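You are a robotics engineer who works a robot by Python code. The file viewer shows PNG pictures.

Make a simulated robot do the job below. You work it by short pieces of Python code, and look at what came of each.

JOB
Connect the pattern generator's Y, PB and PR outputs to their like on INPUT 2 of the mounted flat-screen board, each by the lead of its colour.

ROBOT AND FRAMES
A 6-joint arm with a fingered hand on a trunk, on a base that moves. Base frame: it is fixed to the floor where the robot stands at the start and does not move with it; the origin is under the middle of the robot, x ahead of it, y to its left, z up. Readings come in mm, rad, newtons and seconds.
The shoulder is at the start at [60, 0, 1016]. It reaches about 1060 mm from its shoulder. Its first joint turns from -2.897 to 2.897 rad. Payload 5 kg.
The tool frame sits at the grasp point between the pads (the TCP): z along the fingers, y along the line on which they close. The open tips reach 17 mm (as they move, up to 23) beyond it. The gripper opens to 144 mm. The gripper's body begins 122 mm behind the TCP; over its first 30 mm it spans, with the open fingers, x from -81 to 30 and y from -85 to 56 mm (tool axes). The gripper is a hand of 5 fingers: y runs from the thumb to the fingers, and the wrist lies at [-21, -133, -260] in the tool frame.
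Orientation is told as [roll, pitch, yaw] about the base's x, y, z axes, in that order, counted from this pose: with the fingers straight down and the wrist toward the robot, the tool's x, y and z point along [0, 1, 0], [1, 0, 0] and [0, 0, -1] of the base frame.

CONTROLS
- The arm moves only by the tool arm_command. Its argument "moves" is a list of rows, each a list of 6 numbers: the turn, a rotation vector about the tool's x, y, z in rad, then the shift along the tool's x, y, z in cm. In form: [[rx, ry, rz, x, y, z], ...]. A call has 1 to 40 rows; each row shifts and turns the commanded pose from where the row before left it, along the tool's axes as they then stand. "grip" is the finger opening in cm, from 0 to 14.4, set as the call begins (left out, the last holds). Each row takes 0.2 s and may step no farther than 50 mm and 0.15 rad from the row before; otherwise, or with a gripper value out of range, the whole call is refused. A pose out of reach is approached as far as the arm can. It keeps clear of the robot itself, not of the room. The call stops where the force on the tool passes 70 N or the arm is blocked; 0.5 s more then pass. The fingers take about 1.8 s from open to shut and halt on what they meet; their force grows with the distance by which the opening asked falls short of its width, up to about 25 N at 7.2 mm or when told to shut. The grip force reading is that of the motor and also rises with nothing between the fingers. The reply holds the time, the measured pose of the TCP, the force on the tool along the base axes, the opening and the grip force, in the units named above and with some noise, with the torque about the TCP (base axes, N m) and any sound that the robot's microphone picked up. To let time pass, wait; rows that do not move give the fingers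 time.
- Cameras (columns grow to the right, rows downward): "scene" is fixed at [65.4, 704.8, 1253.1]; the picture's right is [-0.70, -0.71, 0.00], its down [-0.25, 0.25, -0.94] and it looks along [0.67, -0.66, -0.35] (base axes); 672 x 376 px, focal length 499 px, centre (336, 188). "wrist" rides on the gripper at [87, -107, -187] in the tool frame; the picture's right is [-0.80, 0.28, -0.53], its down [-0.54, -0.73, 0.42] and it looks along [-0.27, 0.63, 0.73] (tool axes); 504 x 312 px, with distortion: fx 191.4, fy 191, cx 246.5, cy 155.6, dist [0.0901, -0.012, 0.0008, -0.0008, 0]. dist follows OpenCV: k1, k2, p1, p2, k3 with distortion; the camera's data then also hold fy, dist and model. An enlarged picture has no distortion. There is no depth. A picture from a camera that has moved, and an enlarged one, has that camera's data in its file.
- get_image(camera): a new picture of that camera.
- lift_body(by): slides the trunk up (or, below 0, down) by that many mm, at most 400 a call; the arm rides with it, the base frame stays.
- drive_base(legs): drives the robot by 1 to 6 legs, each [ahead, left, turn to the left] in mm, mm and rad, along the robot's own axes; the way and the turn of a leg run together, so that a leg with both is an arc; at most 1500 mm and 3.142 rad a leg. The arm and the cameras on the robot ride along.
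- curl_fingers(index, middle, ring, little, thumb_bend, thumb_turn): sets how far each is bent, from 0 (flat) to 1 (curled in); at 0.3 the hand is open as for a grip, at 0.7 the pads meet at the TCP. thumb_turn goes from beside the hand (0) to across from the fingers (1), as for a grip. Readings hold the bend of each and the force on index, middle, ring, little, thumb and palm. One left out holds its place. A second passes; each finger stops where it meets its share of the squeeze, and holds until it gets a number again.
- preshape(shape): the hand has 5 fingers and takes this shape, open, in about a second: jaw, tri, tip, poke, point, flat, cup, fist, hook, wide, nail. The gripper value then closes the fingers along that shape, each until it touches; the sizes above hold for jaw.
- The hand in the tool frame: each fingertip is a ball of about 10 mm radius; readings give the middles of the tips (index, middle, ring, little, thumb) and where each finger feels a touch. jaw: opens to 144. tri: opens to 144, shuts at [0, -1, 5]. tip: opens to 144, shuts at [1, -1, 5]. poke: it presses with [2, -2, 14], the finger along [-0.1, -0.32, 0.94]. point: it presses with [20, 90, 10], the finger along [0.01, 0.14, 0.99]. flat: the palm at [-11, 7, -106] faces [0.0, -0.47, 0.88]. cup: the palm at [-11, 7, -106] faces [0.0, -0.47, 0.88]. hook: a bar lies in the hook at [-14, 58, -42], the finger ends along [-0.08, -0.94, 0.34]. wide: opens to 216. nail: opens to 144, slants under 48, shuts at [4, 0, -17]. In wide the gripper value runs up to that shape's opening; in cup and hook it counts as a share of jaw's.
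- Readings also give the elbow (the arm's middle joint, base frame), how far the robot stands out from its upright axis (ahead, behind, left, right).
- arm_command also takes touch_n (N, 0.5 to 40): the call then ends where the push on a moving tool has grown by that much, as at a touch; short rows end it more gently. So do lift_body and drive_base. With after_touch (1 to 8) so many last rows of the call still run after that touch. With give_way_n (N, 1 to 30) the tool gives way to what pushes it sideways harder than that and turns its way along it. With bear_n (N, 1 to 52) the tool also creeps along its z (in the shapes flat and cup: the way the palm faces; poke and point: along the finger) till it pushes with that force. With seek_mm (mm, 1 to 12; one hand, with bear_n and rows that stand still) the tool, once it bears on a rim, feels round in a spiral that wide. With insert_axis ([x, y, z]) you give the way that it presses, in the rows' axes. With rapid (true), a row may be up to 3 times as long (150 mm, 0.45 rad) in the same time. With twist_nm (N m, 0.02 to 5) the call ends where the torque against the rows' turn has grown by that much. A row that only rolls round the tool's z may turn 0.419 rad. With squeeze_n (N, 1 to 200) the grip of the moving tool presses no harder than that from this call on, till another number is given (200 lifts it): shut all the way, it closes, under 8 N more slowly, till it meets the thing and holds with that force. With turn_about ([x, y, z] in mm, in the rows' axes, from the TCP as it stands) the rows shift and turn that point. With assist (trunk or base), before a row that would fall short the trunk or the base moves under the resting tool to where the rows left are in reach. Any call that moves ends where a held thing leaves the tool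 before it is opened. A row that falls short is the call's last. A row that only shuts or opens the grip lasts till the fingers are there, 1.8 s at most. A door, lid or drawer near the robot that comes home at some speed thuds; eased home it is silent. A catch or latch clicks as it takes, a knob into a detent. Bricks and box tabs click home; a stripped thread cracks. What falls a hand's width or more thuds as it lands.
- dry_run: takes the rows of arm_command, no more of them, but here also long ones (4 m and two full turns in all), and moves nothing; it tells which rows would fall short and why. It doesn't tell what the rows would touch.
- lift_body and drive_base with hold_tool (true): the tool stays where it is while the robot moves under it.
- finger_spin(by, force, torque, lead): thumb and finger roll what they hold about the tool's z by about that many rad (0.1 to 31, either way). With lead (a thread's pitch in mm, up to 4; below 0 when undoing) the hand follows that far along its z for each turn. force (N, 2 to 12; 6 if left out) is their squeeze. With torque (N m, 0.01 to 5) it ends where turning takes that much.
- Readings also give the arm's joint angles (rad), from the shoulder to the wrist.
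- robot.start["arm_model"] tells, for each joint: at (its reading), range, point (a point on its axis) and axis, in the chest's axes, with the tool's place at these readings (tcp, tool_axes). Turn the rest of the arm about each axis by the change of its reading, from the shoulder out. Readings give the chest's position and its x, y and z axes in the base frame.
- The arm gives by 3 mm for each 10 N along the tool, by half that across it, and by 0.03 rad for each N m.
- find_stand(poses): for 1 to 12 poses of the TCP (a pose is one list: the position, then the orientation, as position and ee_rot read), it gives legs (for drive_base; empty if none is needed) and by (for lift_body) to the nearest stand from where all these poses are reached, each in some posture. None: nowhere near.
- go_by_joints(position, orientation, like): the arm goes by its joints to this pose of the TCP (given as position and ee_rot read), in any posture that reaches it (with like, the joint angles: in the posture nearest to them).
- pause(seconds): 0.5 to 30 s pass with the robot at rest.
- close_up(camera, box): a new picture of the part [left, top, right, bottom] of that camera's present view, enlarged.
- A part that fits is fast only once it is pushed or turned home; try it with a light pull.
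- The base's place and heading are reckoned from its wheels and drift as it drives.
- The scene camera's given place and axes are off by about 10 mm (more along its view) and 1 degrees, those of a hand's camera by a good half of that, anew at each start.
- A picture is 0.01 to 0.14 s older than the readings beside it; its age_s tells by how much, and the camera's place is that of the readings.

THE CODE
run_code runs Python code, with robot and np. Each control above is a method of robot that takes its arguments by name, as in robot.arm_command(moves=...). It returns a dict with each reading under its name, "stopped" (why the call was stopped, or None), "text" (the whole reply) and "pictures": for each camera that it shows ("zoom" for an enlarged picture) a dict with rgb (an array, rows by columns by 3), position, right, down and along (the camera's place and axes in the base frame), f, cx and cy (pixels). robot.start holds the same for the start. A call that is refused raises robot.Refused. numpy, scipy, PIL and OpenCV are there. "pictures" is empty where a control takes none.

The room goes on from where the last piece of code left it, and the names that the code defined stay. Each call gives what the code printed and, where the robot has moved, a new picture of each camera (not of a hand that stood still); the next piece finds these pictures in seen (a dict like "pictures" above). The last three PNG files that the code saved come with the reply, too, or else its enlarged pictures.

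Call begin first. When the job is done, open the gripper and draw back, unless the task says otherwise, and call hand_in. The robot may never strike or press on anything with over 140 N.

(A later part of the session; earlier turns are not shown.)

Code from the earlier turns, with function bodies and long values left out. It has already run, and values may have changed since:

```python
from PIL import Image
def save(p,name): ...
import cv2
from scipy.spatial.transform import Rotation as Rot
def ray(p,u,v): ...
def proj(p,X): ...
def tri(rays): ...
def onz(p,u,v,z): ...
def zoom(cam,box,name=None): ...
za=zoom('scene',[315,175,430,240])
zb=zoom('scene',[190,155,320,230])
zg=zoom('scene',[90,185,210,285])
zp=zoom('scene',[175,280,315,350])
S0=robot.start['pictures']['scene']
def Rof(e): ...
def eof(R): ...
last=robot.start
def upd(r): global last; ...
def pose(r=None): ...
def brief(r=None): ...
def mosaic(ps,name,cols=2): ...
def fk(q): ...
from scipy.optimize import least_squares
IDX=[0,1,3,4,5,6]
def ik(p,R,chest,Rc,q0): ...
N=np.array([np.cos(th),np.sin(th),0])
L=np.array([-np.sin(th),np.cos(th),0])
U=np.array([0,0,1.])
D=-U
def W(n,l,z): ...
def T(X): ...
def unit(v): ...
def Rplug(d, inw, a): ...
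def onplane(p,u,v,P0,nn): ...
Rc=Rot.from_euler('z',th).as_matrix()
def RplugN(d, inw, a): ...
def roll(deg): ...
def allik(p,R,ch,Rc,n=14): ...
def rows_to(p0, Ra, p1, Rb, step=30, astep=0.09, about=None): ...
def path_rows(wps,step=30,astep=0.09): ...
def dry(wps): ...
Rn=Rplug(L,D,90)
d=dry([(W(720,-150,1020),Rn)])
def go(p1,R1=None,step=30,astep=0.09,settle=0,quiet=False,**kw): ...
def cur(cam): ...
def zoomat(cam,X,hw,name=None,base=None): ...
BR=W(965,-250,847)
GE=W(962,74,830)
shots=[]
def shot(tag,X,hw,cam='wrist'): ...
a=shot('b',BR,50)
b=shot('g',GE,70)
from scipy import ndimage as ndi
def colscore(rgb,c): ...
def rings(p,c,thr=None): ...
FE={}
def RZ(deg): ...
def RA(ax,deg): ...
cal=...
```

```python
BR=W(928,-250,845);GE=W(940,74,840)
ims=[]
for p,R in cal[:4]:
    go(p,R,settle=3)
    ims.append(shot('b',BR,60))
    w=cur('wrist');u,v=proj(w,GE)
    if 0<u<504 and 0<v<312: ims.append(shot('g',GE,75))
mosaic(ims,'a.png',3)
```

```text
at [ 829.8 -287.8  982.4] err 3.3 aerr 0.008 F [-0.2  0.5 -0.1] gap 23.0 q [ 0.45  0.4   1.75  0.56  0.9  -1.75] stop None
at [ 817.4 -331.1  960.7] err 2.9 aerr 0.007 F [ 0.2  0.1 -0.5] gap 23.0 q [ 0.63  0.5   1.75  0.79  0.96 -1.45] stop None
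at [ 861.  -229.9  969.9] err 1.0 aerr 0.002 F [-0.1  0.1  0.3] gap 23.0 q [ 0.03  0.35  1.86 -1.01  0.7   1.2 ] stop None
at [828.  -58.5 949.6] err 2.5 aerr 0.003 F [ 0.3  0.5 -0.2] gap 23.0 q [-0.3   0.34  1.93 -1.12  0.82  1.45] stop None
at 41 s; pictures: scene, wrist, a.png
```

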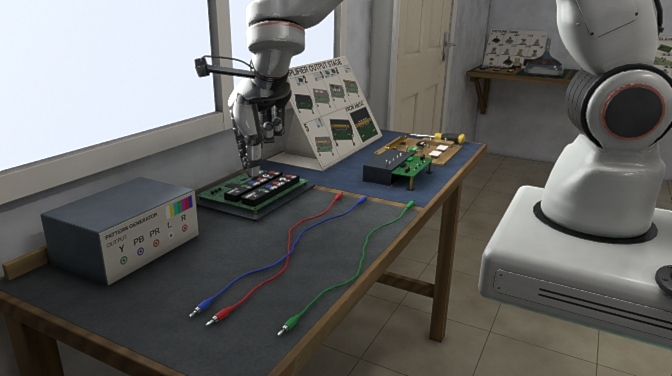

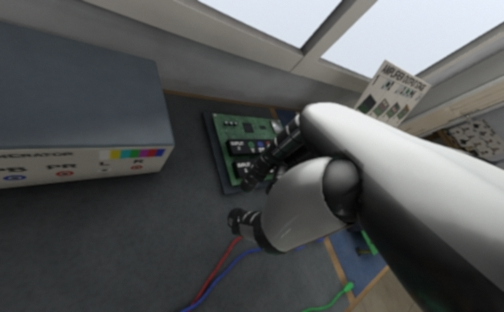

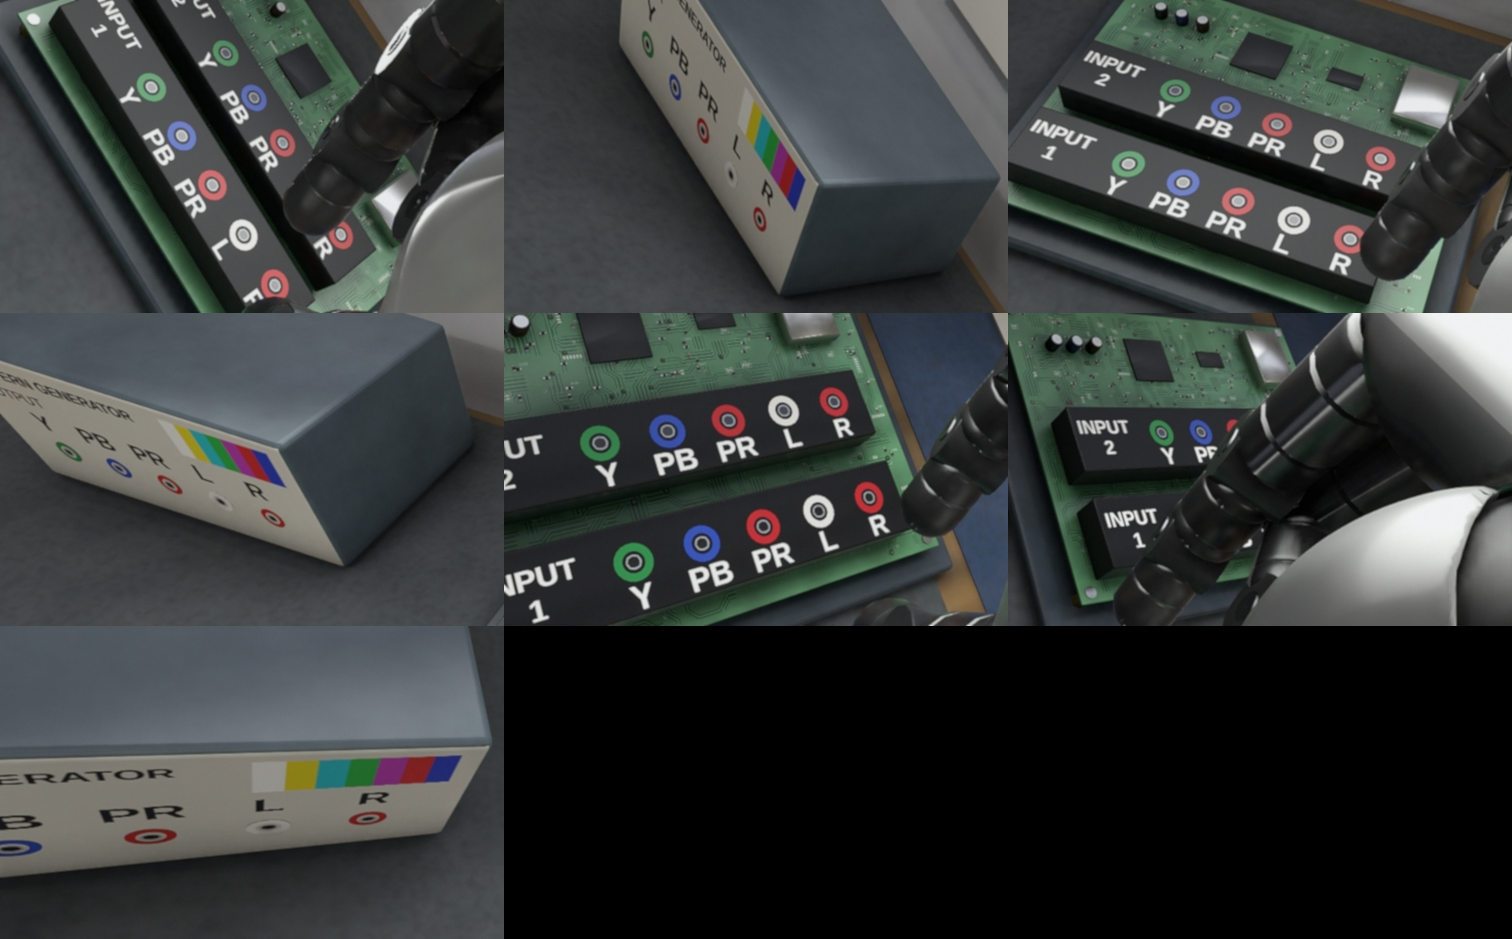

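```python
cal2=[(W(800,50,930),RZ(-60)@RA(N,10)@Rn),(W(800,0,920),RA(L,-20)@RZ(-30)@Rn),(W(780,-60,920),RZ(10)@RA(L,-10)@Rn),(W(760,-150,930),RZ(20)@RA(N,20)@Rn)]
ims=[]
for p,R in cal2:
    t=dry([(p,R)])['text']
    if not t.startswith('every'): print(t);continue
    go(p,R,settle=3)
    w=cur('wrist')
    for tag,X,hw in[('b',BR,50),('g',GE,80)]:
        u,v=proj(w,X)
        if 0<u<300 and 0<v<312: ims.append(shot(tag,X,hw))
mosaic(ims,'a.png',3)
```

```text
at [798.6  50.3 927.9] err 2.6 aerr 0.005 F [-0.2  0.1  0. ] gap 23.0 q [-0.56  0.43  1.88 -1.17  1.06  1.97] stop None
at [803.3  -2.6 922.1] err 4.7 aerr 0.005 F [ 0.2  0.1 -0.1] gap 23.0 q [-0.48  0.31  2.26 -2.02  0.79  2.46] stop None
would fall short: row 5, 6 (row 5: joint 4 at its end (1 is at the shoulder); short by 5.0 mm and 0.052 rad; another posture of the arm reaches the last pose; with assist the robot looks for a place from which the rows are in reach)
fingertips at the last pose, as now bent (base frame): [[781.0, 188.0, 918.0], [752.0, 159.0, 984.0], [756.0, 135.0, 995.0], [760.0, 119.0, 1004.0], [742.0, 167.0, 912.0]]
would fall short: row 4, 5, 6, 7, 8 (row 4: joint 6 at its end (1 is at the shoulder); short by 18.0 mm and 0.122 rad; another posture of the arm reaches the last pose; with assist the robot looks for a place from which the rows are in reach)
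fingertips at the last pose, as now bent (base frame): [[785.0, 101.0, 925.0], [785.0, 55.0, 988.0], [797.0, 32.0, 991.0], [807.0, 16.0, 995.0], [750.0, 72.0, 926.0]]
at 45 s; pictures: scene, wrist, a.png
```

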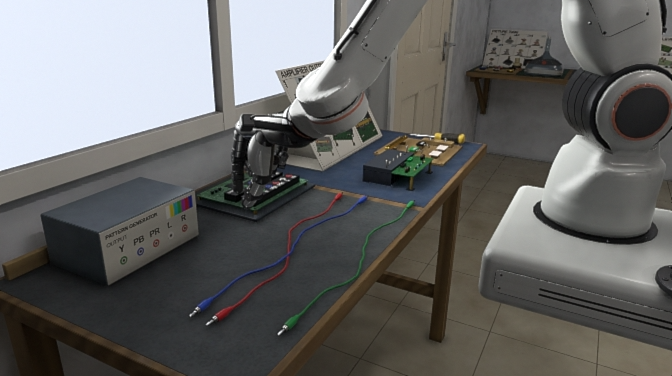

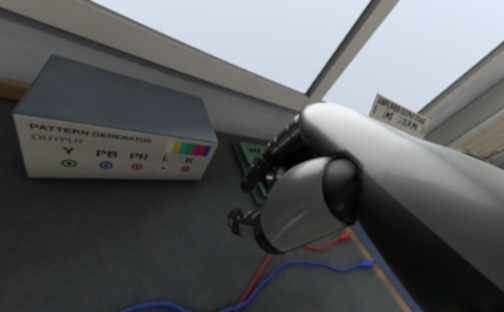

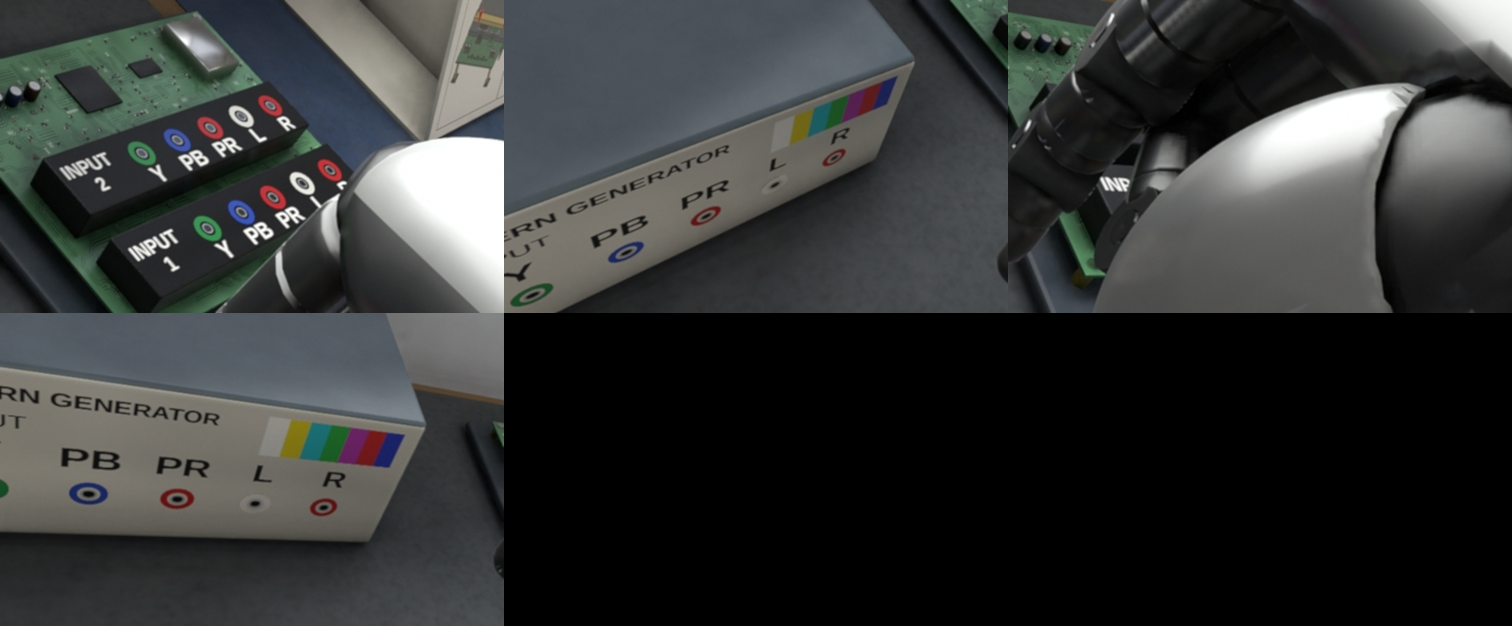

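```python
shots.append(dict(zoom('wrist',[40,130,140,192]),tag='g',cam='wrist',pose=pose()))
for z in shots: z['rings']={c:rings(z,c) for c in'gbr'}
gb=[ray(z,*z['rings']['b'][0][:2]) for z in shots if z['tag']=='g' and len(z['rings']['b'])==1]
X,e=tri(gb);print(T(X),e)
for i,k in enumerate(['Y','PB','PR','L','R']):
    if k!='L':
        FE['G'+k][0]=X-L*36*(i-1);FE['2'+k][0]=W(950,-196-28*i,845);FE['1'+k][0]=W(901,-196-28*i,845)
def assoc(shots,corr=None,tol=10):
    obs=[]
    for j,z in enumerate(shots):
        if 'rings' not in z: z['rings']={c:rings(z,c) for c in'gbr'}
        zz=corr(z) if corr else z
        for c in'gbr':
            for e in z['rings'][c]:
                o,d=ray(zz,e[0],e[1])
                ds=sorted((np.linalg.norm(np.cross(v[0]-o,d)),k) for k,v in FE.items() if v[1]==c)
                if ds[0][0]<tol: obs.append((j,ds[0][1],e[0],e[1]))
                else: print('unmatched',j,c,np.round(e),ds[0])
    return obs
obs=assoc(shots,tol=13);print(len(obs))
CW=np.zeros(6);CS=np.zeros(6)
def fix(p,c=None):
    wrist=abs(p['position'][0]-65.4)+abs(p['position'][1]-704.8)>1
    if c is None: c=CW if wrist else CS
    A=np.c_[p['right'],p['down'],p['along']]
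    u,s,vt=np.linalg.svd(A);A=u@vt
    B=A@Rot.from_rotvec(c[3:]).as_matrix()
    q=dict(p);q['position']=p['position']+A@c[:3];q['right'],q['down'],q['along']=B.T
    return q
def bundle():
    global CW
    keys=sorted({o[1] for o in obs if sum(1 for x in obs if x[1]==o[1])>1})
    def f(x):
        P={k:x[6+3*i:9+3*i] for i,k in enumerate(keys)};zs=[fix(z,x[:6]) for z in shots];res=[]
        for j,k,u,v in obs:
            if k in P:
                res+=list((proj(zs[j],P[k])-[u,v])/zs[j]['f']*np.linalg.norm(P[k]-zs[j]['position']))
        return np.r_[res,x[:3]/6*0.3,x[3:6]/0.01*0.3]
    s=least_squares(f,np.r_[CW,np.concatenate([FE[k][0] for k in keys])],loss='soft_l1',f_scale=0.5,x_scale=np.r_[1,1,1,.003,.003,.003,np.ones(3*len(keys))])
    CW=s.x[:6]
    for i,k in enumerate(keys): FE[k][0]=s.x[6+3*i:9+3*i];print(k,T(FE[k][0]).round(1))
    res=s.fun[:-6].reshape(-1,2);oo=[o for o in obs if o[1] in keys]
    print('CW',CW,'rms',res.std(),'sd',np.sqrt(np.diag(np.linalg.inv(s.jac.T@s.jac)))[:9]*0.4)
    for j in range(len(shots)):
        m=[i for i,o in enumerate(oo) if o[0]==j]
        if m: print(j,len(m),res[m].mean(0).round(2),res[m].std(0).round(2))
bundle()
```

```text
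[922.127 138.868 833.042] [0.46, 0.21, 0.26]
53
1PB [ 906.2 -222.2  840.6]
1PR [ 906.1 -250.4  840.6]
1R [ 905.9 -306.8  840.5]
1Y [ 906.2 -194.1  840.6]
2PB [ 956.8 -222.3  840.4]
2PR [ 956.5 -250.5  840.6]
2R [ 956.4 -306.7  840.7]
2Y [ 956.7 -194.2  840.4]
GPB [923.2 139.7 835.4]
GPR [924.8 103.4 833.8]
GR [926.3  31.1 833. ]
GY [922.9 175.5 835.4]
CW [ 0.118 -3.683 -4.006 -0.003  0.004 -0.002] rms 0.34242678081698796 sd [0.766 0.764 0.494 0.002 0.002 0.001 0.295 0.286 0.533]
0 7 [-0.2  0.3] [0.06 0.06]
1 1 [-0.54 -0.04] [0. 0.]
2 7 [ 0.04 -0.25] [0.1  0.11]
3 2 [0.84 0.07] [0.29 0.3 ]
4 7 [-0.11  0.21] [0.05 0.07]
6 8 [ 0.06 -0.86] [0.05 0.1 ]
7 2 [0.28 0.33] [0.01 0.08]
8 2 [-0.29  0.03] [0.18 0.26]
9 8 [0.02 0.01] [0.12 0.15]
10 3 [-0.27  0.21] [0.06 0.19]
12 3 [0.32 0.19] [0.15 0.15]
13 3 [0.29 0.01] [0.12 0.14]
at 45 s; pictures: 086_zoom.png
```

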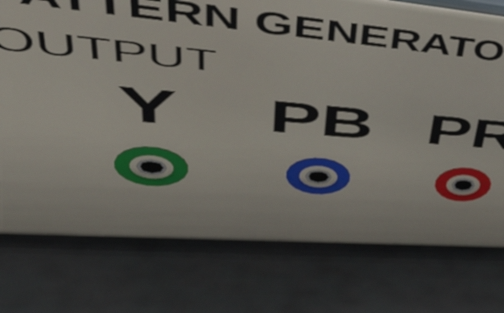

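```python
sobs=[]
for z,lab in[(zb,{'2Y':(281,156),'2PB':(319,137),'2PR':(355,120),'2R':(423,87),'1Y':(370,176),'1PB':(405,157),'1PR':(441,139),'1R':(506,104)}),(zg,{'GY':(237,283),'GPB':(300,249),'GPR':(359,218),'GR':(466,161)})]:
    for k,uv in lab.items():
        es=[e for e in rings(z,FE[k][1]) if np.hypot(e[0]-uv[0],e[1]-uv[1])<5]
        sobs.append((z,k,np.array(es[0][:2] if es else uv,float)));print(k,bool(es),sobs[-1][2])
sextra=[]
def calscene():
    global CS
    def f(x):
        res=[]
        for z,X,uv in [(z,FE[k][0],uv) for z,k,uv in sobs]+sextra:
            q=fix(z,x);res+=list((proj(q,X)-uv)/z['f']*np.linalg.norm(X-q['position']))
        return np.r_[res,x[:3]/15*0.5,x[3:]/0.02*0.5]
    s=least_squares(f,CS,x_scale=[1,1,1,.001,.001,.001]);CS=s.x;print('CS',CS);print(s.fun[:-6].reshape(-1,2).T)
calscene()
for n,uv in [('gen bl',(178,376)),('gen br',(518,187)),('gen tl',(146,181)),('gen tr',(502,22))]:
    print(n,T(onplane(fix(zg),*uv,FE['GPB'][0],N)))
tests={'pickL g':(W(600,170,815),Rplug(L,D,70)),'pickL b':(W(735,195,815),Rplug(L,D,70)),
'gen Y':(W(900,175,835),Rplug(N,roll(20),70)),'gen PR':(W(900,103,835),Rplug(N,roll(20),70)),
'pickR g B':(W(615,-350,815),RplugN(-L,D,45)),'pickR r B':(W(780,-320,815),RplugN(-L,D,45)),
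'brd Y B':(W(957,-194,865),RplugN(D,L,45)),'brd PR B':(W(957,-250,865),RplugN(D,L,45))}
for zc in [800,900]:
  ch=np.array([211.8,-76.7,zc])
  for k,(p,R) in tests.items():
    print(zc,k,[np.round(x[IDX],2).tolist() for x in allik(p,R,ch,Rc,8)])
```

```text
2Y True [282.214 155.507]
2PB True [319.352 137.215]
2PR True [355.193 119.874]
2R True [422.623  86.776]
1Y True [369.891 175.841]
1PB True [405.864 156.741]
1PR True [440.609 138.584]
1R True [506.379 104.206]
GY True [236.981 282.777]
GPB True [300.097 249.444]
GPR True [358.971 218.401]
GR True [465.985 161.797]
CS [  3.066   1.93  -14.967  -0.008   0.006  -0.014]
[[-0.305 -0.346 -0.174 -0.204  0.291  0.329  0.38   0.31   0.361  0.186 -0.22  -0.606]
 [ 0.174  0.155 -0.05  -0.168 -0.068 -0.082 -0.134 -0.095 -0.538 -0.528  0.482  0.874]]
gen bl [923.211 211.887 806.146]
gen br [923.211  -1.356 806.26 ]
gen tl [923.211 211.14  900.68 ]
gen tr [923.211  -0.926 900.66 ]
800 pickL g [[-0.71, -0.4, 2.28, -0.52, 0.68, 0.88]]
800 pickL b [[-0.55, -0.04, 1.95, -0.32, 0.59, 0.63]]
800 gen Y [[-0.57, 0.66, 0.89, -1.01, 1.85, 1.73]]
800 gen PR [[-0.47, 0.52, 1.11, -0.93, 1.7, 1.74]]
800 pickR g B [[0.18, -0.55, 2.48, -1.17, 0.65, 0.08]]
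800 pickR r B [[0.04, -0.05, 2.07, 2.18, -0.74, -2.46], [0.04, -0.05, 2.07, -1.34, 0.74, 0.3]]
800 brd Y B [[0.41, 0.59, 1.18, 0.62, 1.33, -0.85]]
800 brd PR B [[0.49, 0.67, 1.04, 0.56, 1.45, -0.89]]
900 pickL g [[-0.71, -0.28, 2.45, -0.72, 0.38, 1.26]]
900 pickL b [[-0.55, 0.07, 2.1, -0.39, 0.31, 0.86], [-0.56, 0.07, 2.1, 2.86, -0.31, -2.08]]
900 gen Y [[-0.57, 0.66, 1.13, -0.89, 1.56, 1.96]]
900 gen PR [[-0.47, 0.54, 1.32, -0.85, 1.43, 1.95]]
900 pickR g B []
900 pickR r B [[0.04, 0.09, 2.19, -1.69, 0.67, 0.76], [0.04, 0.09, 2.19, 1.8, -0.67, -2.03]]
900 brd Y B [[0.41, 0.65, 1.32, 0.76, 1.2, -1.01], [0.41, 0.65, 1.32, -1.72, -1.2, 2.79]]
900 brd PR B [[0.49, 0.73, 1.2, 0.69, 1.31, -1.04], [0.49, 0.73, 1.2, -1.72, -1.31, 2.84]]
at 45 s; pictures: none, as the robot has not moved
```

```python
go(W(790,0,990),RZ(-40)@Rn)
r=upd(robot.lift_body(by=-320,hold_tool=True));brief();print(r['joint angles'],r['chest position'])
zpf=fix(zp);zaf=fix(za)
for n,uv in [('blue tip',(72,193)),('blue back',(180,108)),('red tip',(152,236)),('red back',(273,154)),('green tip',(497,283)),('green back',(595,190))]:
    print(n,T(onz(zpf,*uv,811)))
for n,uv in [('r tip',(165,101)),('r back',(122,143)),('b tip',(315,121)),('b back',(254,159)),('g tip',(582,148)),('g back',(537,190))]:
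    print(n,T(onz(zaf,*uv,811)))
print(T(onz(fix(S0),270,376,804)),T(onz(fix(S0),487,144,804)))
```

```text
at [790.2   1.1 988.8] err 1.6 aerr 0.005 F [-0.3 -0.6  0.7] gap 23.0 q [-0.45  0.25  1.95 -1.1   0.98  1.43] stop None
t 51.5 pos [753.9, 237.5, 988.7] rot [-0.001, -0.005, -0.396] F [0.4, 0.2, 0.6] T [0.0, -0.03, 0.01] gap 23.0 gf 0.0 ff [0.1, 0.0, 0.0, 0.0, 0.1, 0.0] stop None
[-0.447, 0.113, 0.0, 1.319, -1.117, 1.719, 0.621] [213.4, -75.6, 806.9]
blue tip [740.65  215.099 811.   ]
blue back [742.896 163.221 811.   ]
red tip [704.623 219.576 811.   ]
red back [700.106 168.666 811.   ]
green tip [601.928 187.598 811.   ]
green back [601.152 134.968 811.   ]
r tip [ 773.515 -340.866  811.   ]
r back [ 767.323 -291.041  811.   ]
b tip [ 709.587 -352.218  811.   ]
b back [ 713.773 -302.827  811.   ]
g tip [ 603.566 -380.238  811.   ]
g back [ 604.203 -330.282  811.   ]
[570.042 253.99  804.   ] [ 568.777 -987.753  804.   ]
at 51 s; pictures: scene, wrist
```

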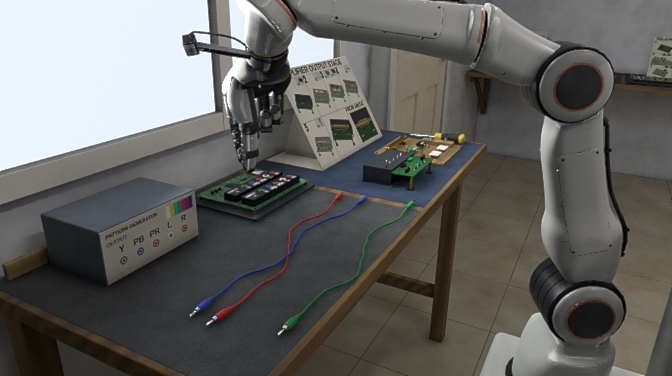

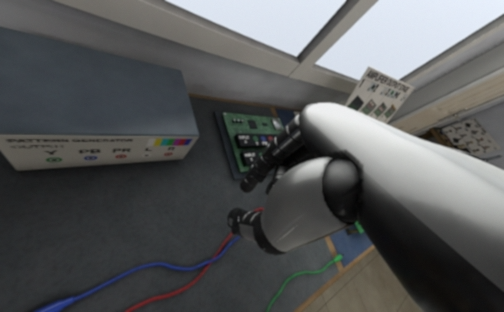

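```python
GE=FE['GPB'][0]
PL={'g':W(601,162,811),'r':W(702,194,811),'b':W(742,189,811)}
Rp=Rplug(L,D,72)
ims=[];pv=[]
for p,R in [(W(760,90,900),Rp),(W(650,100,890),Rp)]:
    t=dry([(p,R)])['text']
    if not t.startswith('every'): print(t);continue
    go(p,R,settle=3)
    ims.append(shot('g',GE,45))
    for c in'gr':
        z=zoomat('wrist',PL[c],45);pv.append(z);ims.append(z)
mosaic(ims,'a.png',3)
```

```text
at [759.   88.2 901.1] err 2.4 aerr 0.005 F [ 0.3  0.5 -0.2] gap 23.0 q [-0.31 -0.13  1.84 -0.14  0.84  0.16] stop None
at [650.2 104.5 890.5] err 4.6 aerr 0.005 F [-0.6  0.1 -0. ] gap 23.0 q [-0.47 -0.4   2.11 -0.29  0.84  0.38] stop None
at 56 s; pictures: scene, wrist, a.png
```

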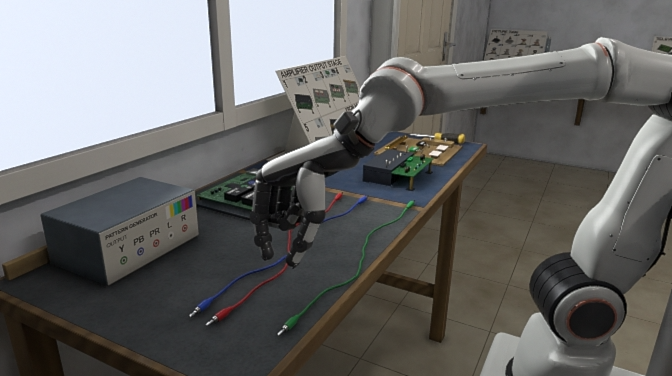

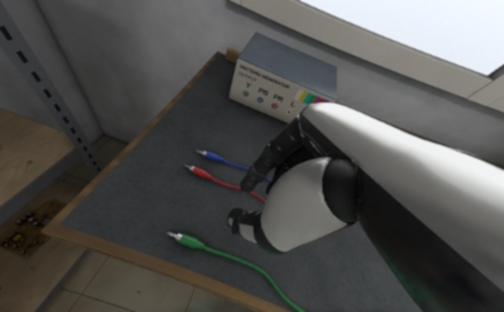

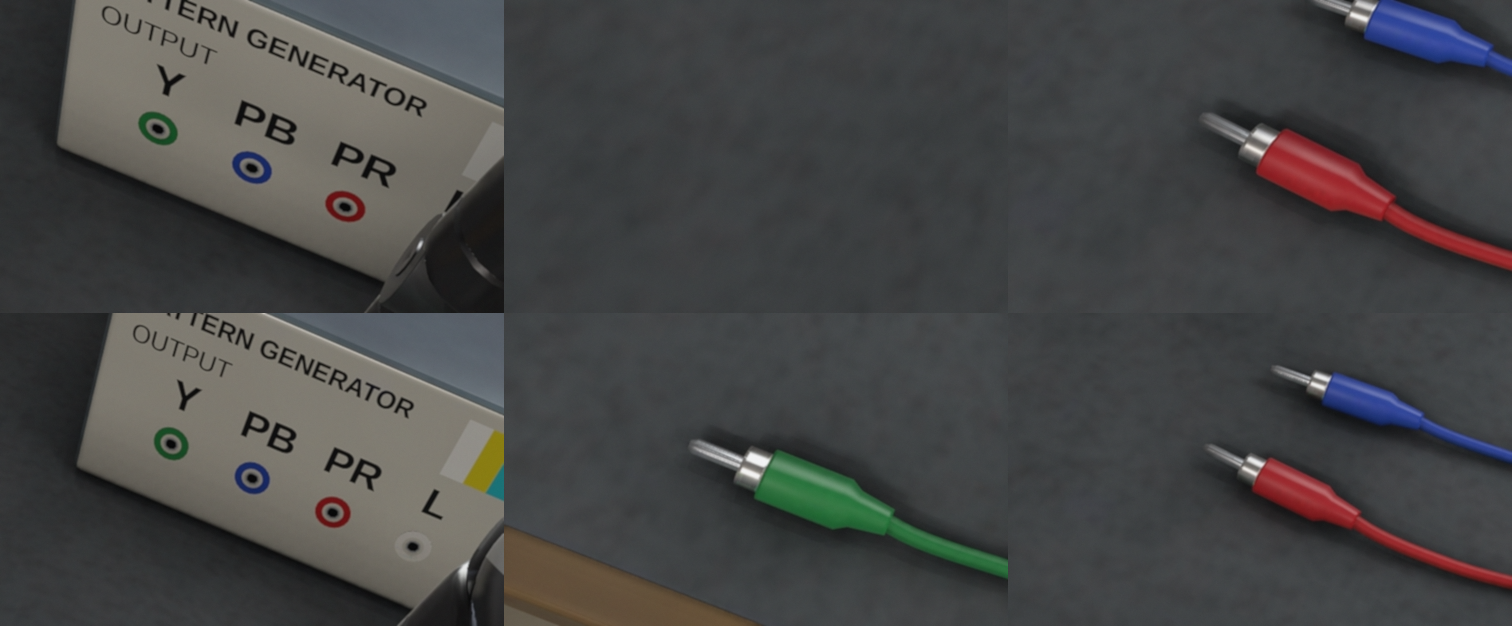

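```python
obs=assoc(shots,corr=fix,tol=6);bundle();calscene()
zpf=fix(zp)
print('red tip',*[(T(a),b) for a,b in [tri([ray(fix(pv[1]),1201-1008,117),ray(fix(pv[3]),1206-1008,447-313)]),tri([ray(fix(pv[1]),1201-1008,117),ray(fix(pv[3]),1206-1008,447-313),ray(zpf,152,236)])]])
print('red back',*[(T(a),b) for a,b in [tri([ray(fix(pv[1]),1389-1008,208),ray(fix(pv[3]),1358-1008,521-313)]),tri([ray(fix(pv[1]),1389-1008,208),ray(fix(pv[3]),1358-1008,521-313),ray(zpf,273,154)])]])
g=fix(pv[2])
for nm,a,b in[('tip',(690-504,443-313),(497,283)),('back',(891-504,523-313),(595,190))]:
    X,e=tri([ray(g,*a),ray(zpf,*b)]);print(nm,T(X),e)
im=cv2.resize(np.asarray(g['rgb'])[100:260,160:420],None,fx=4,fy=4,interpolation=cv2.INTER_CUBIC);Image.fromarray(im).save('a.png')
```

```text
1PB [ 906.5 -222.3  840.6]
1PR [ 906.4 -250.4  840.7]
1R [ 906.1 -306.3  840.9]
1Y [ 906.5 -194.2  840.4]
2PB [ 957.  -222.4  840.4]
2PR [ 956.6 -250.5  840.6]
2R [ 956.5 -306.5  840.8]
2Y [ 956.9 -194.3  840.3]
GPB [923.7 138.9 834.7]
GPR [924.9 102.6 833.6]
GR [926.9  30.5 831.7]
GY [923.2 174.6 834.6]
CW [-1.31  -3.558 -2.655 -0.002  0.007 -0.003] rms 0.3920949625853681 sd [0.698 0.78  0.399 0.002 0.002 0.001 0.3   0.251 0.531]
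0 7 [-0.28  0.11] [0.08 0.05]
1 1 [-0.59 -0.24] [0. 0.]
2 7 [ 0.21 -0.04] [0.12 0.1 ]
3 2 [0.97 0.38] [0.42 0.84]
4 7 [-0.11  0.27] [0.04 0.08]
6 8 [-0.1  -0.73] [0.09 0.17]
7 2 [0.41 0.44] [0.02 0.09]
8 2 [-0.32 -0.11] [0.2  0.22]
9 8 [0.11 0.04] [0.12 0.17]
10 3 [-0.07 -0.08] [0.05 0.19]
12 3 [0.58 0.54] [0.27 0.28]
13 3 [0.6  0.28] [0.16 0.08]
14 3 [-0.24 -0.5 ] [0.08 0.12]
15 3 [-0.42 -0.01] [0.13 0.24]
CS [  1.258   2.988 -12.478  -0.007   0.007  -0.016]
[[-0.298 -0.357 -0.163 -0.212  0.355  0.372  0.402  0.235  0.379  0.132 -0.103 -0.742]
 [ 0.2    0.168 -0.087 -0.225 -0.039 -0.067 -0.136 -0.198 -0.564 -0.594  0.07   1.499]]
red tip (array([707.866, 212.809, 806.203]), [0.2, 0.2]) (array([708.861, 213.444, 805.337]), [0.8, 0.71, 1.39])
red back (array([704.818, 161.636, 805.58 ]), [0.3, 0.3]) (array([705.287, 161.856, 805.252]), [0.39, 0.56, 0.73])
tip [605.513 180.791 805.233] [1.45, 1.45]
back [604.925 128.512 806.05 ] [0.79, 0.79]
at 56 s; pictures: a.png
```

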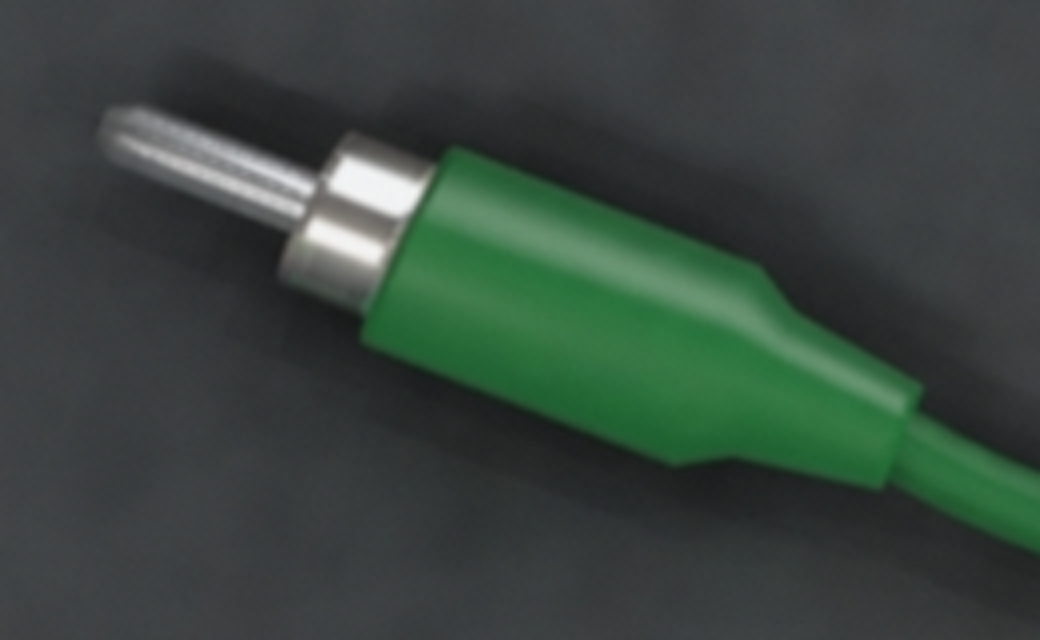

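```python
gtip=onz(g,690-504,443-313,806);gback=onz(g,891-504,523-313,806);print(T(gtip),T(gback))
dG=unit(gtip-gback);GP=gtip-dG*30
Rp=Rplug(dG,D,60)
PINCH=np.array([0.6,-0.5,4.8])
def tcp_for(X,R,c=None): return X-R@(PINCH if c is None else c)
tg=tcp_for(GP+U*45,Rp)
print(dry([(tg,Rp),(tg-U*40,Rp)])['text'])
go(tg,Rp,grip=3.0)
for i in range(2):
    r=upd(robot.arm_command(moves=[[0]*6]*4));print(T(pose()[0]-tg))
for i in range(3):
    go(tg,Rp,settle=2);print(T(pose()[0]-tg))
print(last['fingertips'])
```

```text
[603.991 180.031 806.   ] [604.205 128.188 806.   ]
would fall short: row 1, 2 (row 1: the arm would meet the robot's body; short by 7.0 mm and 0.017 rad; the last pose is in reach with the trunk moved by 50.0 mm; with assist the robot looks for a place from which the rows are in reach)
fingertips at the last pose, as now bent (base frame): [[555.0, 330.0, 809.0], [543.0, 277.0, 864.0], [546.0, 251.0, 863.0], [549.0, 232.0, 864.0], [512.0, 315.0, 810.0]]
at [634.2 118.3 875.2] err 46.0 aerr 0.137 F [0.1 0.8 0. ] gap 27.4 q [-0.48 -0.44  2.19 -0.22  0.76  0.44] stop None
[ 29.625 -28.974  20.843]
[ 29.625 -28.974  20.843]
at [634.3 118.1 875.7] err 46.4 aerr 0.135 F [-0.6 -0.  -0.5] gap 27.4 q [-0.48 -0.44  2.19 -0.22  0.76  0.43] stop None
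[ 29.625 -28.974  20.843]
at [634.3 118.1 875.7] err 46.4 aerr 0.135 F [-0.5 -0.2  0.4] gap 27.4 q [-0.48 -0.44  2.19 -0.22  0.76  0.43] stop None
[ 29.625 -28.974  20.843]
at [634.3 118.1 875.7] err 46.4 aerr 0.135 F [-0.1 -0.5 -0.2] gap 27.4 q [-0.48 -0.44  2.19 -0.22  0.76  0.43] stop None
[ 29.625 -28.974  20.843]
[[-0.1, 23.7, 6.3], [-11.4, -5.1, -66.3], [-34.7, -10.3, -77.7], [-51.0, -11.9, -88.2], [-0.3, -25.8, 4.2]]
at 59 s; pictures: scene, wrist
```

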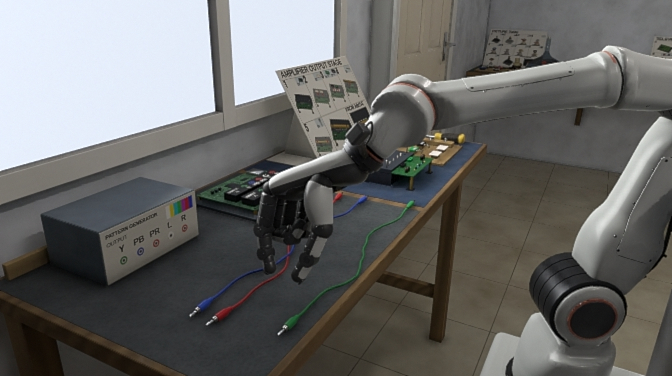

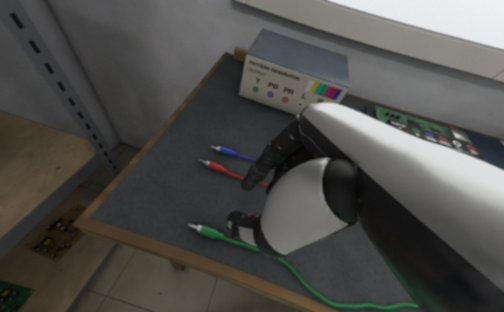

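```python
r=upd(robot.lift_body(by=60,hold_tool=True));brief();print(r['joint angles'],r['chest position'])
t=dry([(tg,Rp),(tg-U*45,Rp)])['text'];print(t)
if t.startswith('every'):
    go(tg,Rp)
    for i in range(2):
        r=upd(robot.arm_command(moves=[[0]*6]*4));print(T(pose()[0]-tg))
    for i in range(3):
        go(tg,Rp,settle=2);print(T(pose()[0]-tg))
```

```text
t 60.8 pos [569.7, 302.0, 877.3] rot [0.389, 0.0, 0.303] F [0.3, -0.1, 0.8] T [-0.04, -0.03, -0.03] gap 27.6 gf 0.0 ff [0.1, 0.0, 0.1, 0.0, 0.0, 0.0] stop None
[-0.483, -0.414, 0.0, 2.314, -0.171, 0.581, 0.485] [212.3, -76.8, 865.1]
every row is in reach
fingertips at the last pose, as now bent (base frame): [[555.0, 333.0, 804.0], [541.0, 280.0, 860.0], [544.0, 253.0, 859.0], [548.0, 235.0, 860.0], [508.0, 317.0, 806.0]]
at [605.9 149.3 855.6] err 2.7 aerr 0.005 F [-0.   0.3 -0.5] gap 27.6 q [-0.53 -0.46  2.44  0.01  0.4   0.52] stop None
[1.224 2.457 0.643]
[1.224 2.457 0.643]
at [605.  147.5 853.8] err 1.2 aerr 0.01 F [-0.2 -0.4  0.2] gap 27.6 q [-0.52 -0.46  2.46  0.06  0.39  0.47] stop None
[ 0.376  0.417 -1.057]
at [603.9 146.4 855.1] err 1.0 aerr 0.003 F [-0.  -0.  -0.1] gap 27.6 q [-0.53 -0.47  2.45  0.02  0.41  0.51] stop None
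[-0.711 -0.709  0.243]
at [604.4 146.8 853.7] err 1.2 aerr 0.003 F [ 0.4  0.6 -0. ] gap 27.6 q [-0.53 -0.46  2.45  0.02  0.41  0.51] stop None
[-0.18  -0.352 -1.157]
at 66 s; pictures: scene, wrist
```

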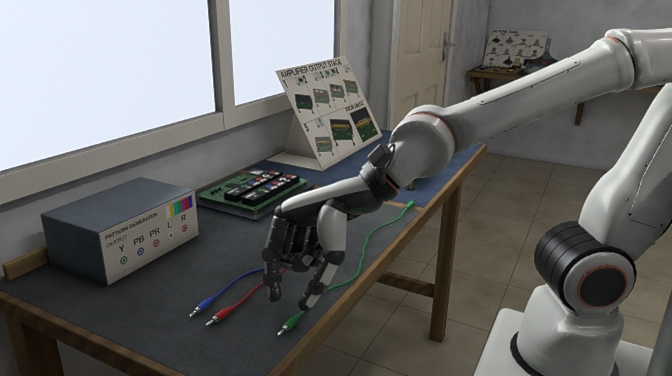

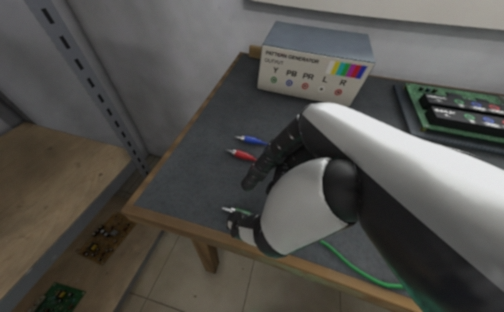

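```python
def pinch():
    p,R=pose();f=np.array(last['fingertips']);return p+R@((f[0]+f[4])/2)
def tips():
    p,R=pose();f=np.array(last['fingertips']);return T(p+R@f[0]).round(1),T(p+R@f[4]).round(1)
def look(X,name='a.png',hs=56,hw=42):
    a=zoomat('scene',X,hs,base=fix(cur('scene')));b=zoomat('wrist',X,hw,base=fix(cur('wrist')))
    up=lambda z,k: cv2.resize(np.asarray(z['rgb']),None,fx=k,fy=k,interpolation=cv2.INTER_CUBIC)
    mosaic([a,b],name);return fix(a),fix(b)
go(tcp_for(GP+U*14,Rp),Rp,step=10,settle=2);print(tips())
a,b=look(GP)
```

```text
at [603.9 146.2 823.8] err 1.2 aerr 0.006 F [-0.1 -0.3  0. ] gap 27.6 q [-0.52 -0.42  2.5   0.13  0.3   0.44] stop None
(array([627.5, 149.5, 818.3]), array([578. , 147.8, 820. ]))
at 67 s; pictures: scene, wrist, a.png
```

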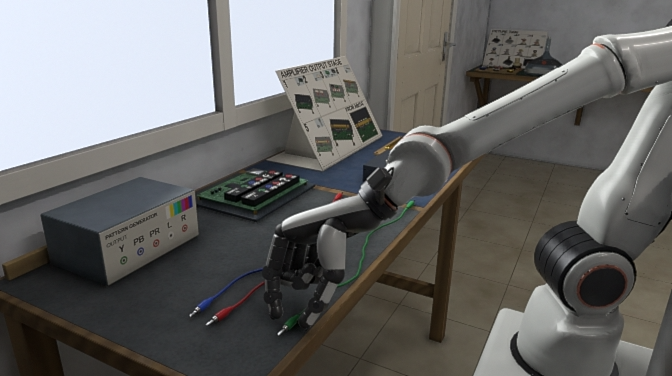

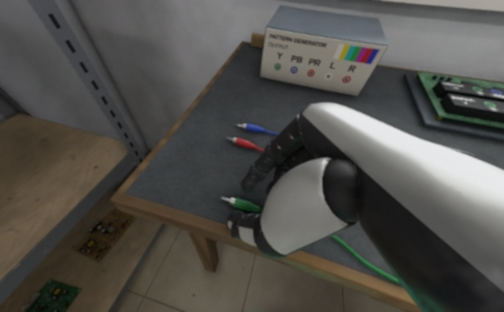

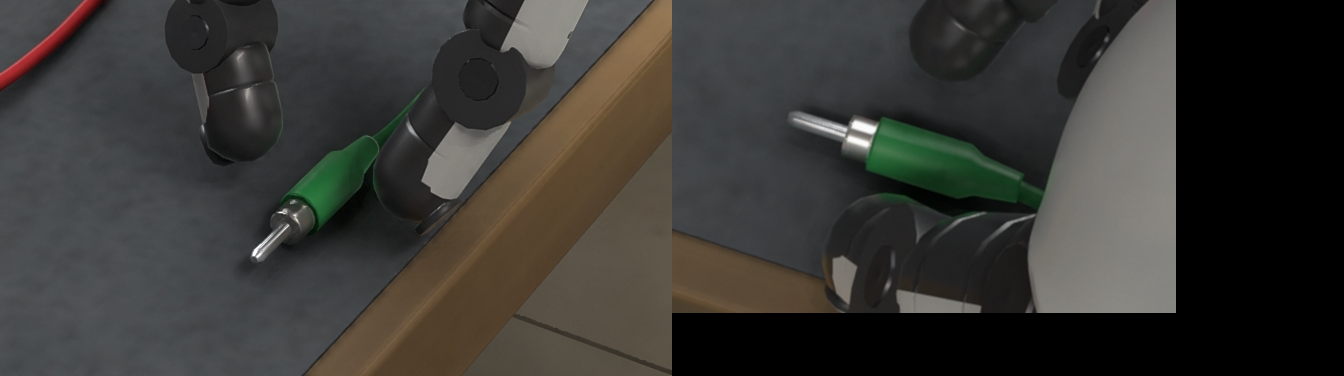

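```python
def overlay(z,pts=(),k=2,balls=True):
    im=cv2.resize(np.asarray(z['rgb']).astype('uint8'),None,fx=k,fy=k,interpolation=cv2.INTER_CUBIC).copy()
    p,R=pose();f=np.array(last['fingertips'])
    S=lambda X:tuple(int(round(((c+0.5)*k-0.5)*16)) for c in proj(z,X))
    if balls:
        for i in(0,4):
            X=p+R@f[i];rad=10*z['f']/((X-z['position'])@z['along'])
            cv2.circle(im,S(X),int(rad*k*16),(255,255,0),1,cv2.LINE_AA,4)
    for X in pts: cv2.circle(im,S(X),3*16,(255,0,255),1,cv2.LINE_AA,4)
    return im
mosaic([overlay(a,[gtip,gback]),overlay(b,[gtip,gback])],'a.png',1)
```

```text
at 67 s; pictures: a.png
```

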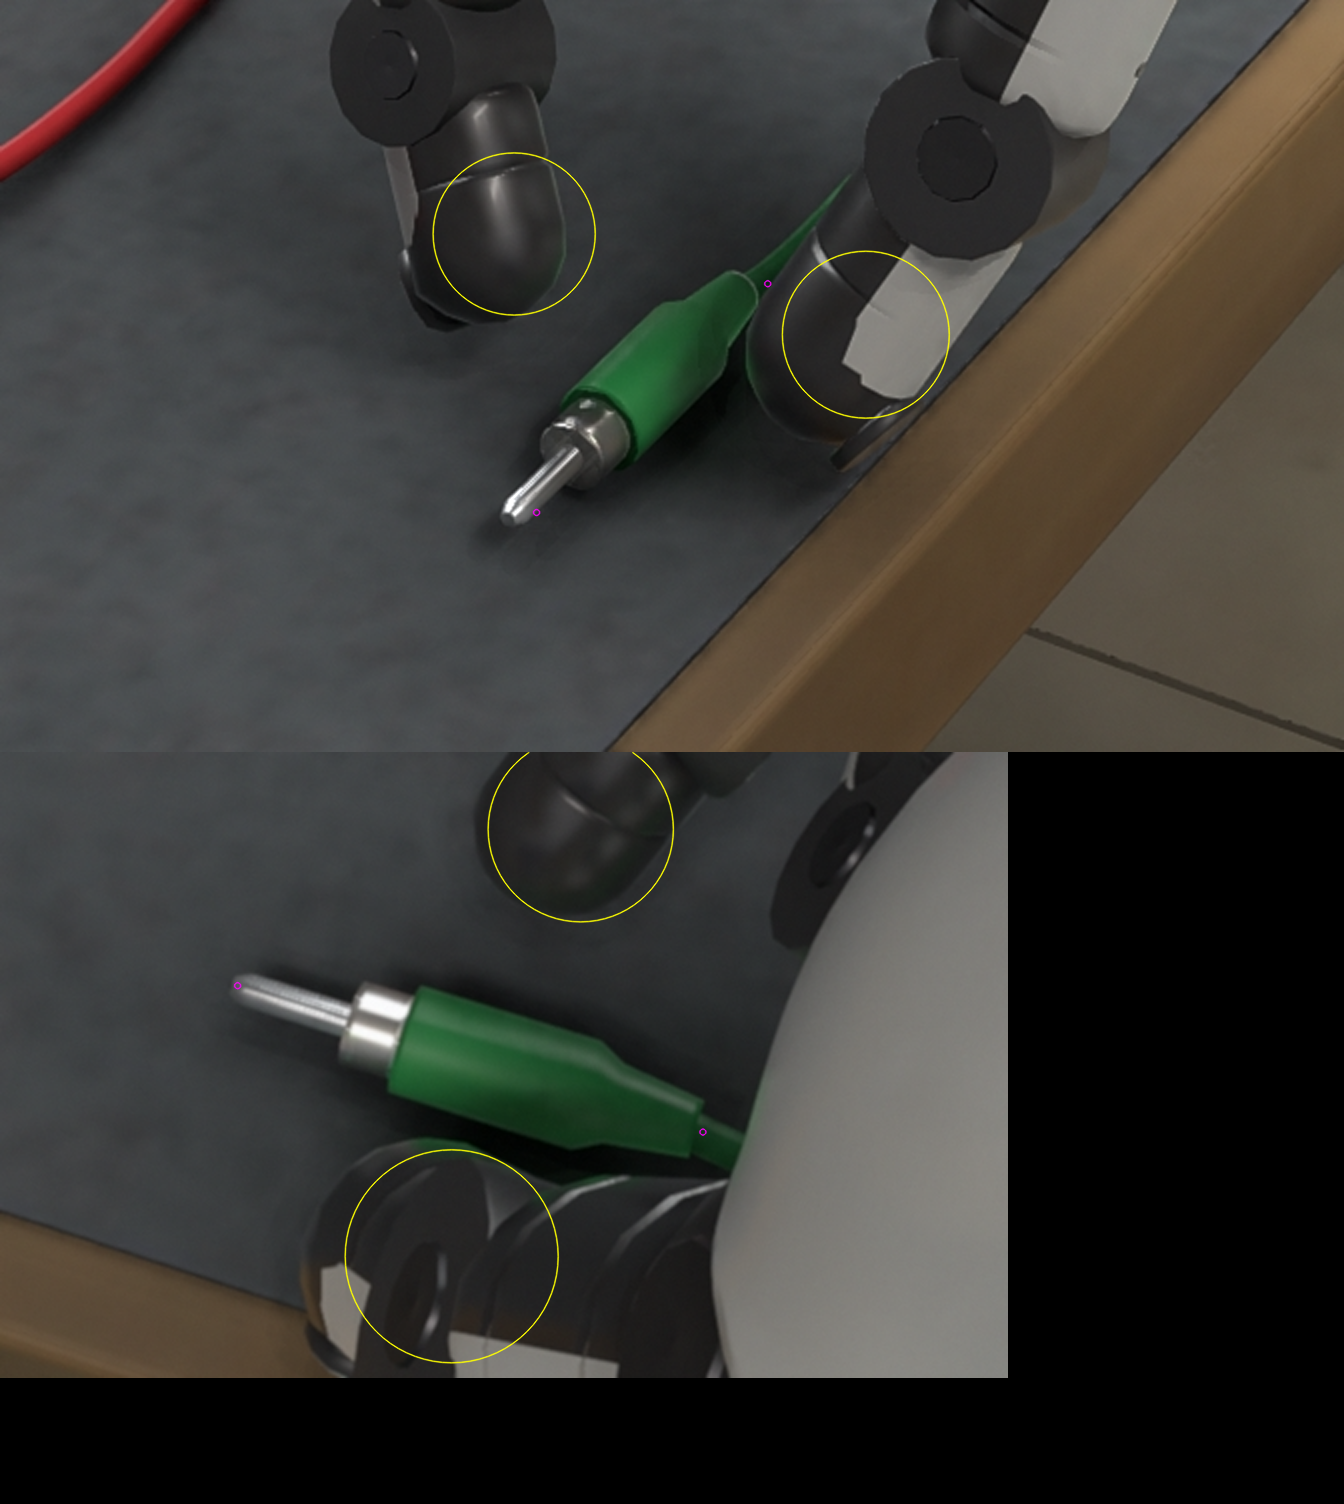

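```python
sextra+= [(zp,gtip,np.array([497,283.])),(zp,gback,np.array([595,190.])),(zp,W(707.9,212.8,806),np.array([152,236.])),(zp,W(704.8,161.6,806),np.array([273,154.]))]
calscene()
def rel(dv,n=1,**kw):
    p,R=pose();v=R.T@np.array(dv,float)/10/n
    settle=kw.pop('settle',0)
    r=upd(robot.arm_command(moves=[[0,0,0,*map(float,v)]]*n+[[0]*6]*settle,**kw))
    print('at',T(pose()[0]).round(1),'F',T(np.array(r.get('mean force',r['wrist_force']))).round(1),'gap',r['finger_gap'],'ff',r['finger forces'],'stop',r['stopped'],{k:v for k,v in r.items() if 'sound' in k or 'heard' in k})
    return r
rel(N*1.2+L*1.0,settle=4,grip=2.2);print(tips())
r=rel(D*14,n=14,touch_n=2.0);print(tips());print(r['text'])
a,b=look(GP)
```

```text
CS [  7.181  -0.228 -15.379  -0.01    0.002  -0.016]
[[-0.2   -0.217  0.021  0.074  0.18   0.245  0.327  0.276  0.284 -0.027 -0.299 -0.969  0.729 -0.818  0.886 -0.486]
 [ 0.215  0.159 -0.123 -0.319  0.029 -0.023 -0.118 -0.238 -0.537 -0.532  0.153  1.601 -0.087  0.462 -0.219 -0.396]]
at [605.1 147.6 824.5] F [0.1 0.  0.2] gap 23.6 ff [0.0, 0.0, 0.1, 0.0, 0.0, 0.0] stop None {}
(array([625.4, 151.1, 821.1]), array([582.2, 148.8, 821.2]))
at [606.8 148.7 817.8] F [-0.9 -0.1  0. ] gap 22.1 ff [0.0, 0.0, 0.0, 0.0, 0.1, 0.0] stop stopped in row 8: the force on the tool changed by as much as was asked; the commanded pose now lies on the row's line, as far along as the tool got {}
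(array([627.1, 152.2, 814.4]), array([585. , 150.9, 814. ]))
time_s: 70.1
position: [534.6, 323.4, 817.8]
ee_rot: [0.522, 0.001, 0.312]
wrist_force: [-0.8, -0.4, 0.0]
torque: [-0.01, 0.02, 0.0]
finger_gap: 22.1
grip_force: 0.1
shape: tip
bend: [0.64, 0.93, 0.95, 0.96, 0.64, 1.0]
finger forces: [0.0, 0.0, 0.0, 0.0, 0.1, 0.0]
fingertips: [[1.2, 20.3, 4.6], [-11.9, -5.3, -67.2], [-34.7, -10.3, -77.7], [-52.3, -11.3, -87.2], [0.1, -21.8, 4.5]]
joint angles: [-0.524, -0.407, 0.0, 2.503, 0.143, 0.284, 0.436]
elbow: [197.3, -136.9, 1206.7]
joints allow a turn about the tool's z of: [0.0, 0.0]
trunk travel left (down, up): [-275.0, 315.0]
robot x, y, heading: [211.6, -79.4, 0.302]
stands out: [487.0, 319.0, 319.0, 319.0]
chest position: [212.2, -76.7, 864.7]
chest axes: [[0.9543, 0.299, -0.0001], [-0.299, 0.9543, -0.0007], [-0.0001, 0.0007, 1.0]]
stopped in row 8: the force on the tool changed by as much as was asked; the commanded pose now lies on the row's line, as far along as the tool got
at 70 s; pictures: scene, wrist, a.png
```

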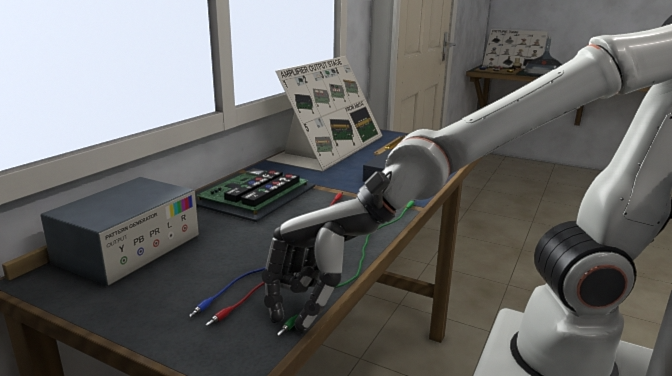

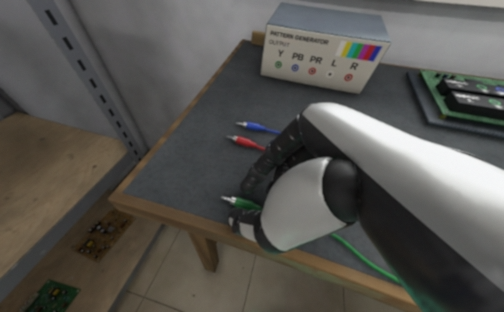

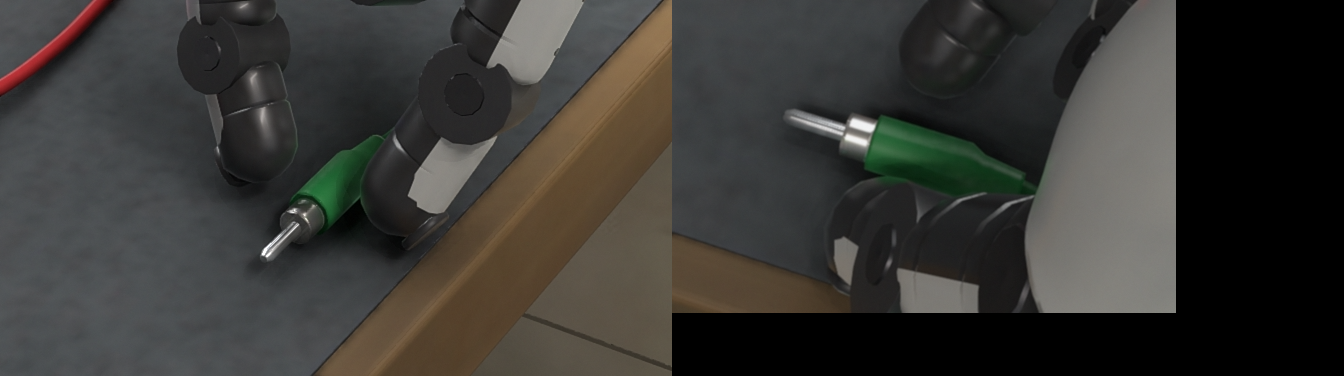

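```python
for i in range(7):
    r=rel(D*0.7,settle=3);print('   ',tips())
    if r['mean force'][2]>2.5: break
print({k:v for k,v in r.items() if 'touch' in k or 'feel' in k})
```

```text
at [605.7 149.  818.9] F [ 0.6 -0.1  0.8] gap 22.2 ff [0.1, 0.0, 0.1, 0.1, 0.9, 0.0] stop None {}
    (array([625.9, 152.5, 815.5]), array([583.8, 151.1, 815.1]))
at [605.6 149.  818.8] F [ 0.3 -0.3  0.6] gap 22.7 ff [0.0, 0.0, 0.0, 0.0, 0.7, 0.1] stop None {}
    (array([625.8, 152.5, 815.4]), array([583.8, 151.2, 815. ]))
at [605.7 149.1 818.8] F [0.2 0.1 0.6] gap 23.2 ff [0.1, 0.0, 0.0, 0.0, 0.8, 0.0] stop None {}
    (array([626. , 152.6, 815.4]), array([583.9, 151.2, 815. ]))
at [605.7 149.4 818.7] F [-0.2 -0.8  3.2] gap 23.3 ff [0.1, 0.0, 0.1, 0.0, 3.2, 0.0] stop None {}
    (array([626. , 152.9, 815.3]), array([583.9, 151.6, 814.9]))
{'touch': [None, None, None, None, [-8.6, -24.4, 16.0]]}
at 74 s; pictures: scene, wrist
```

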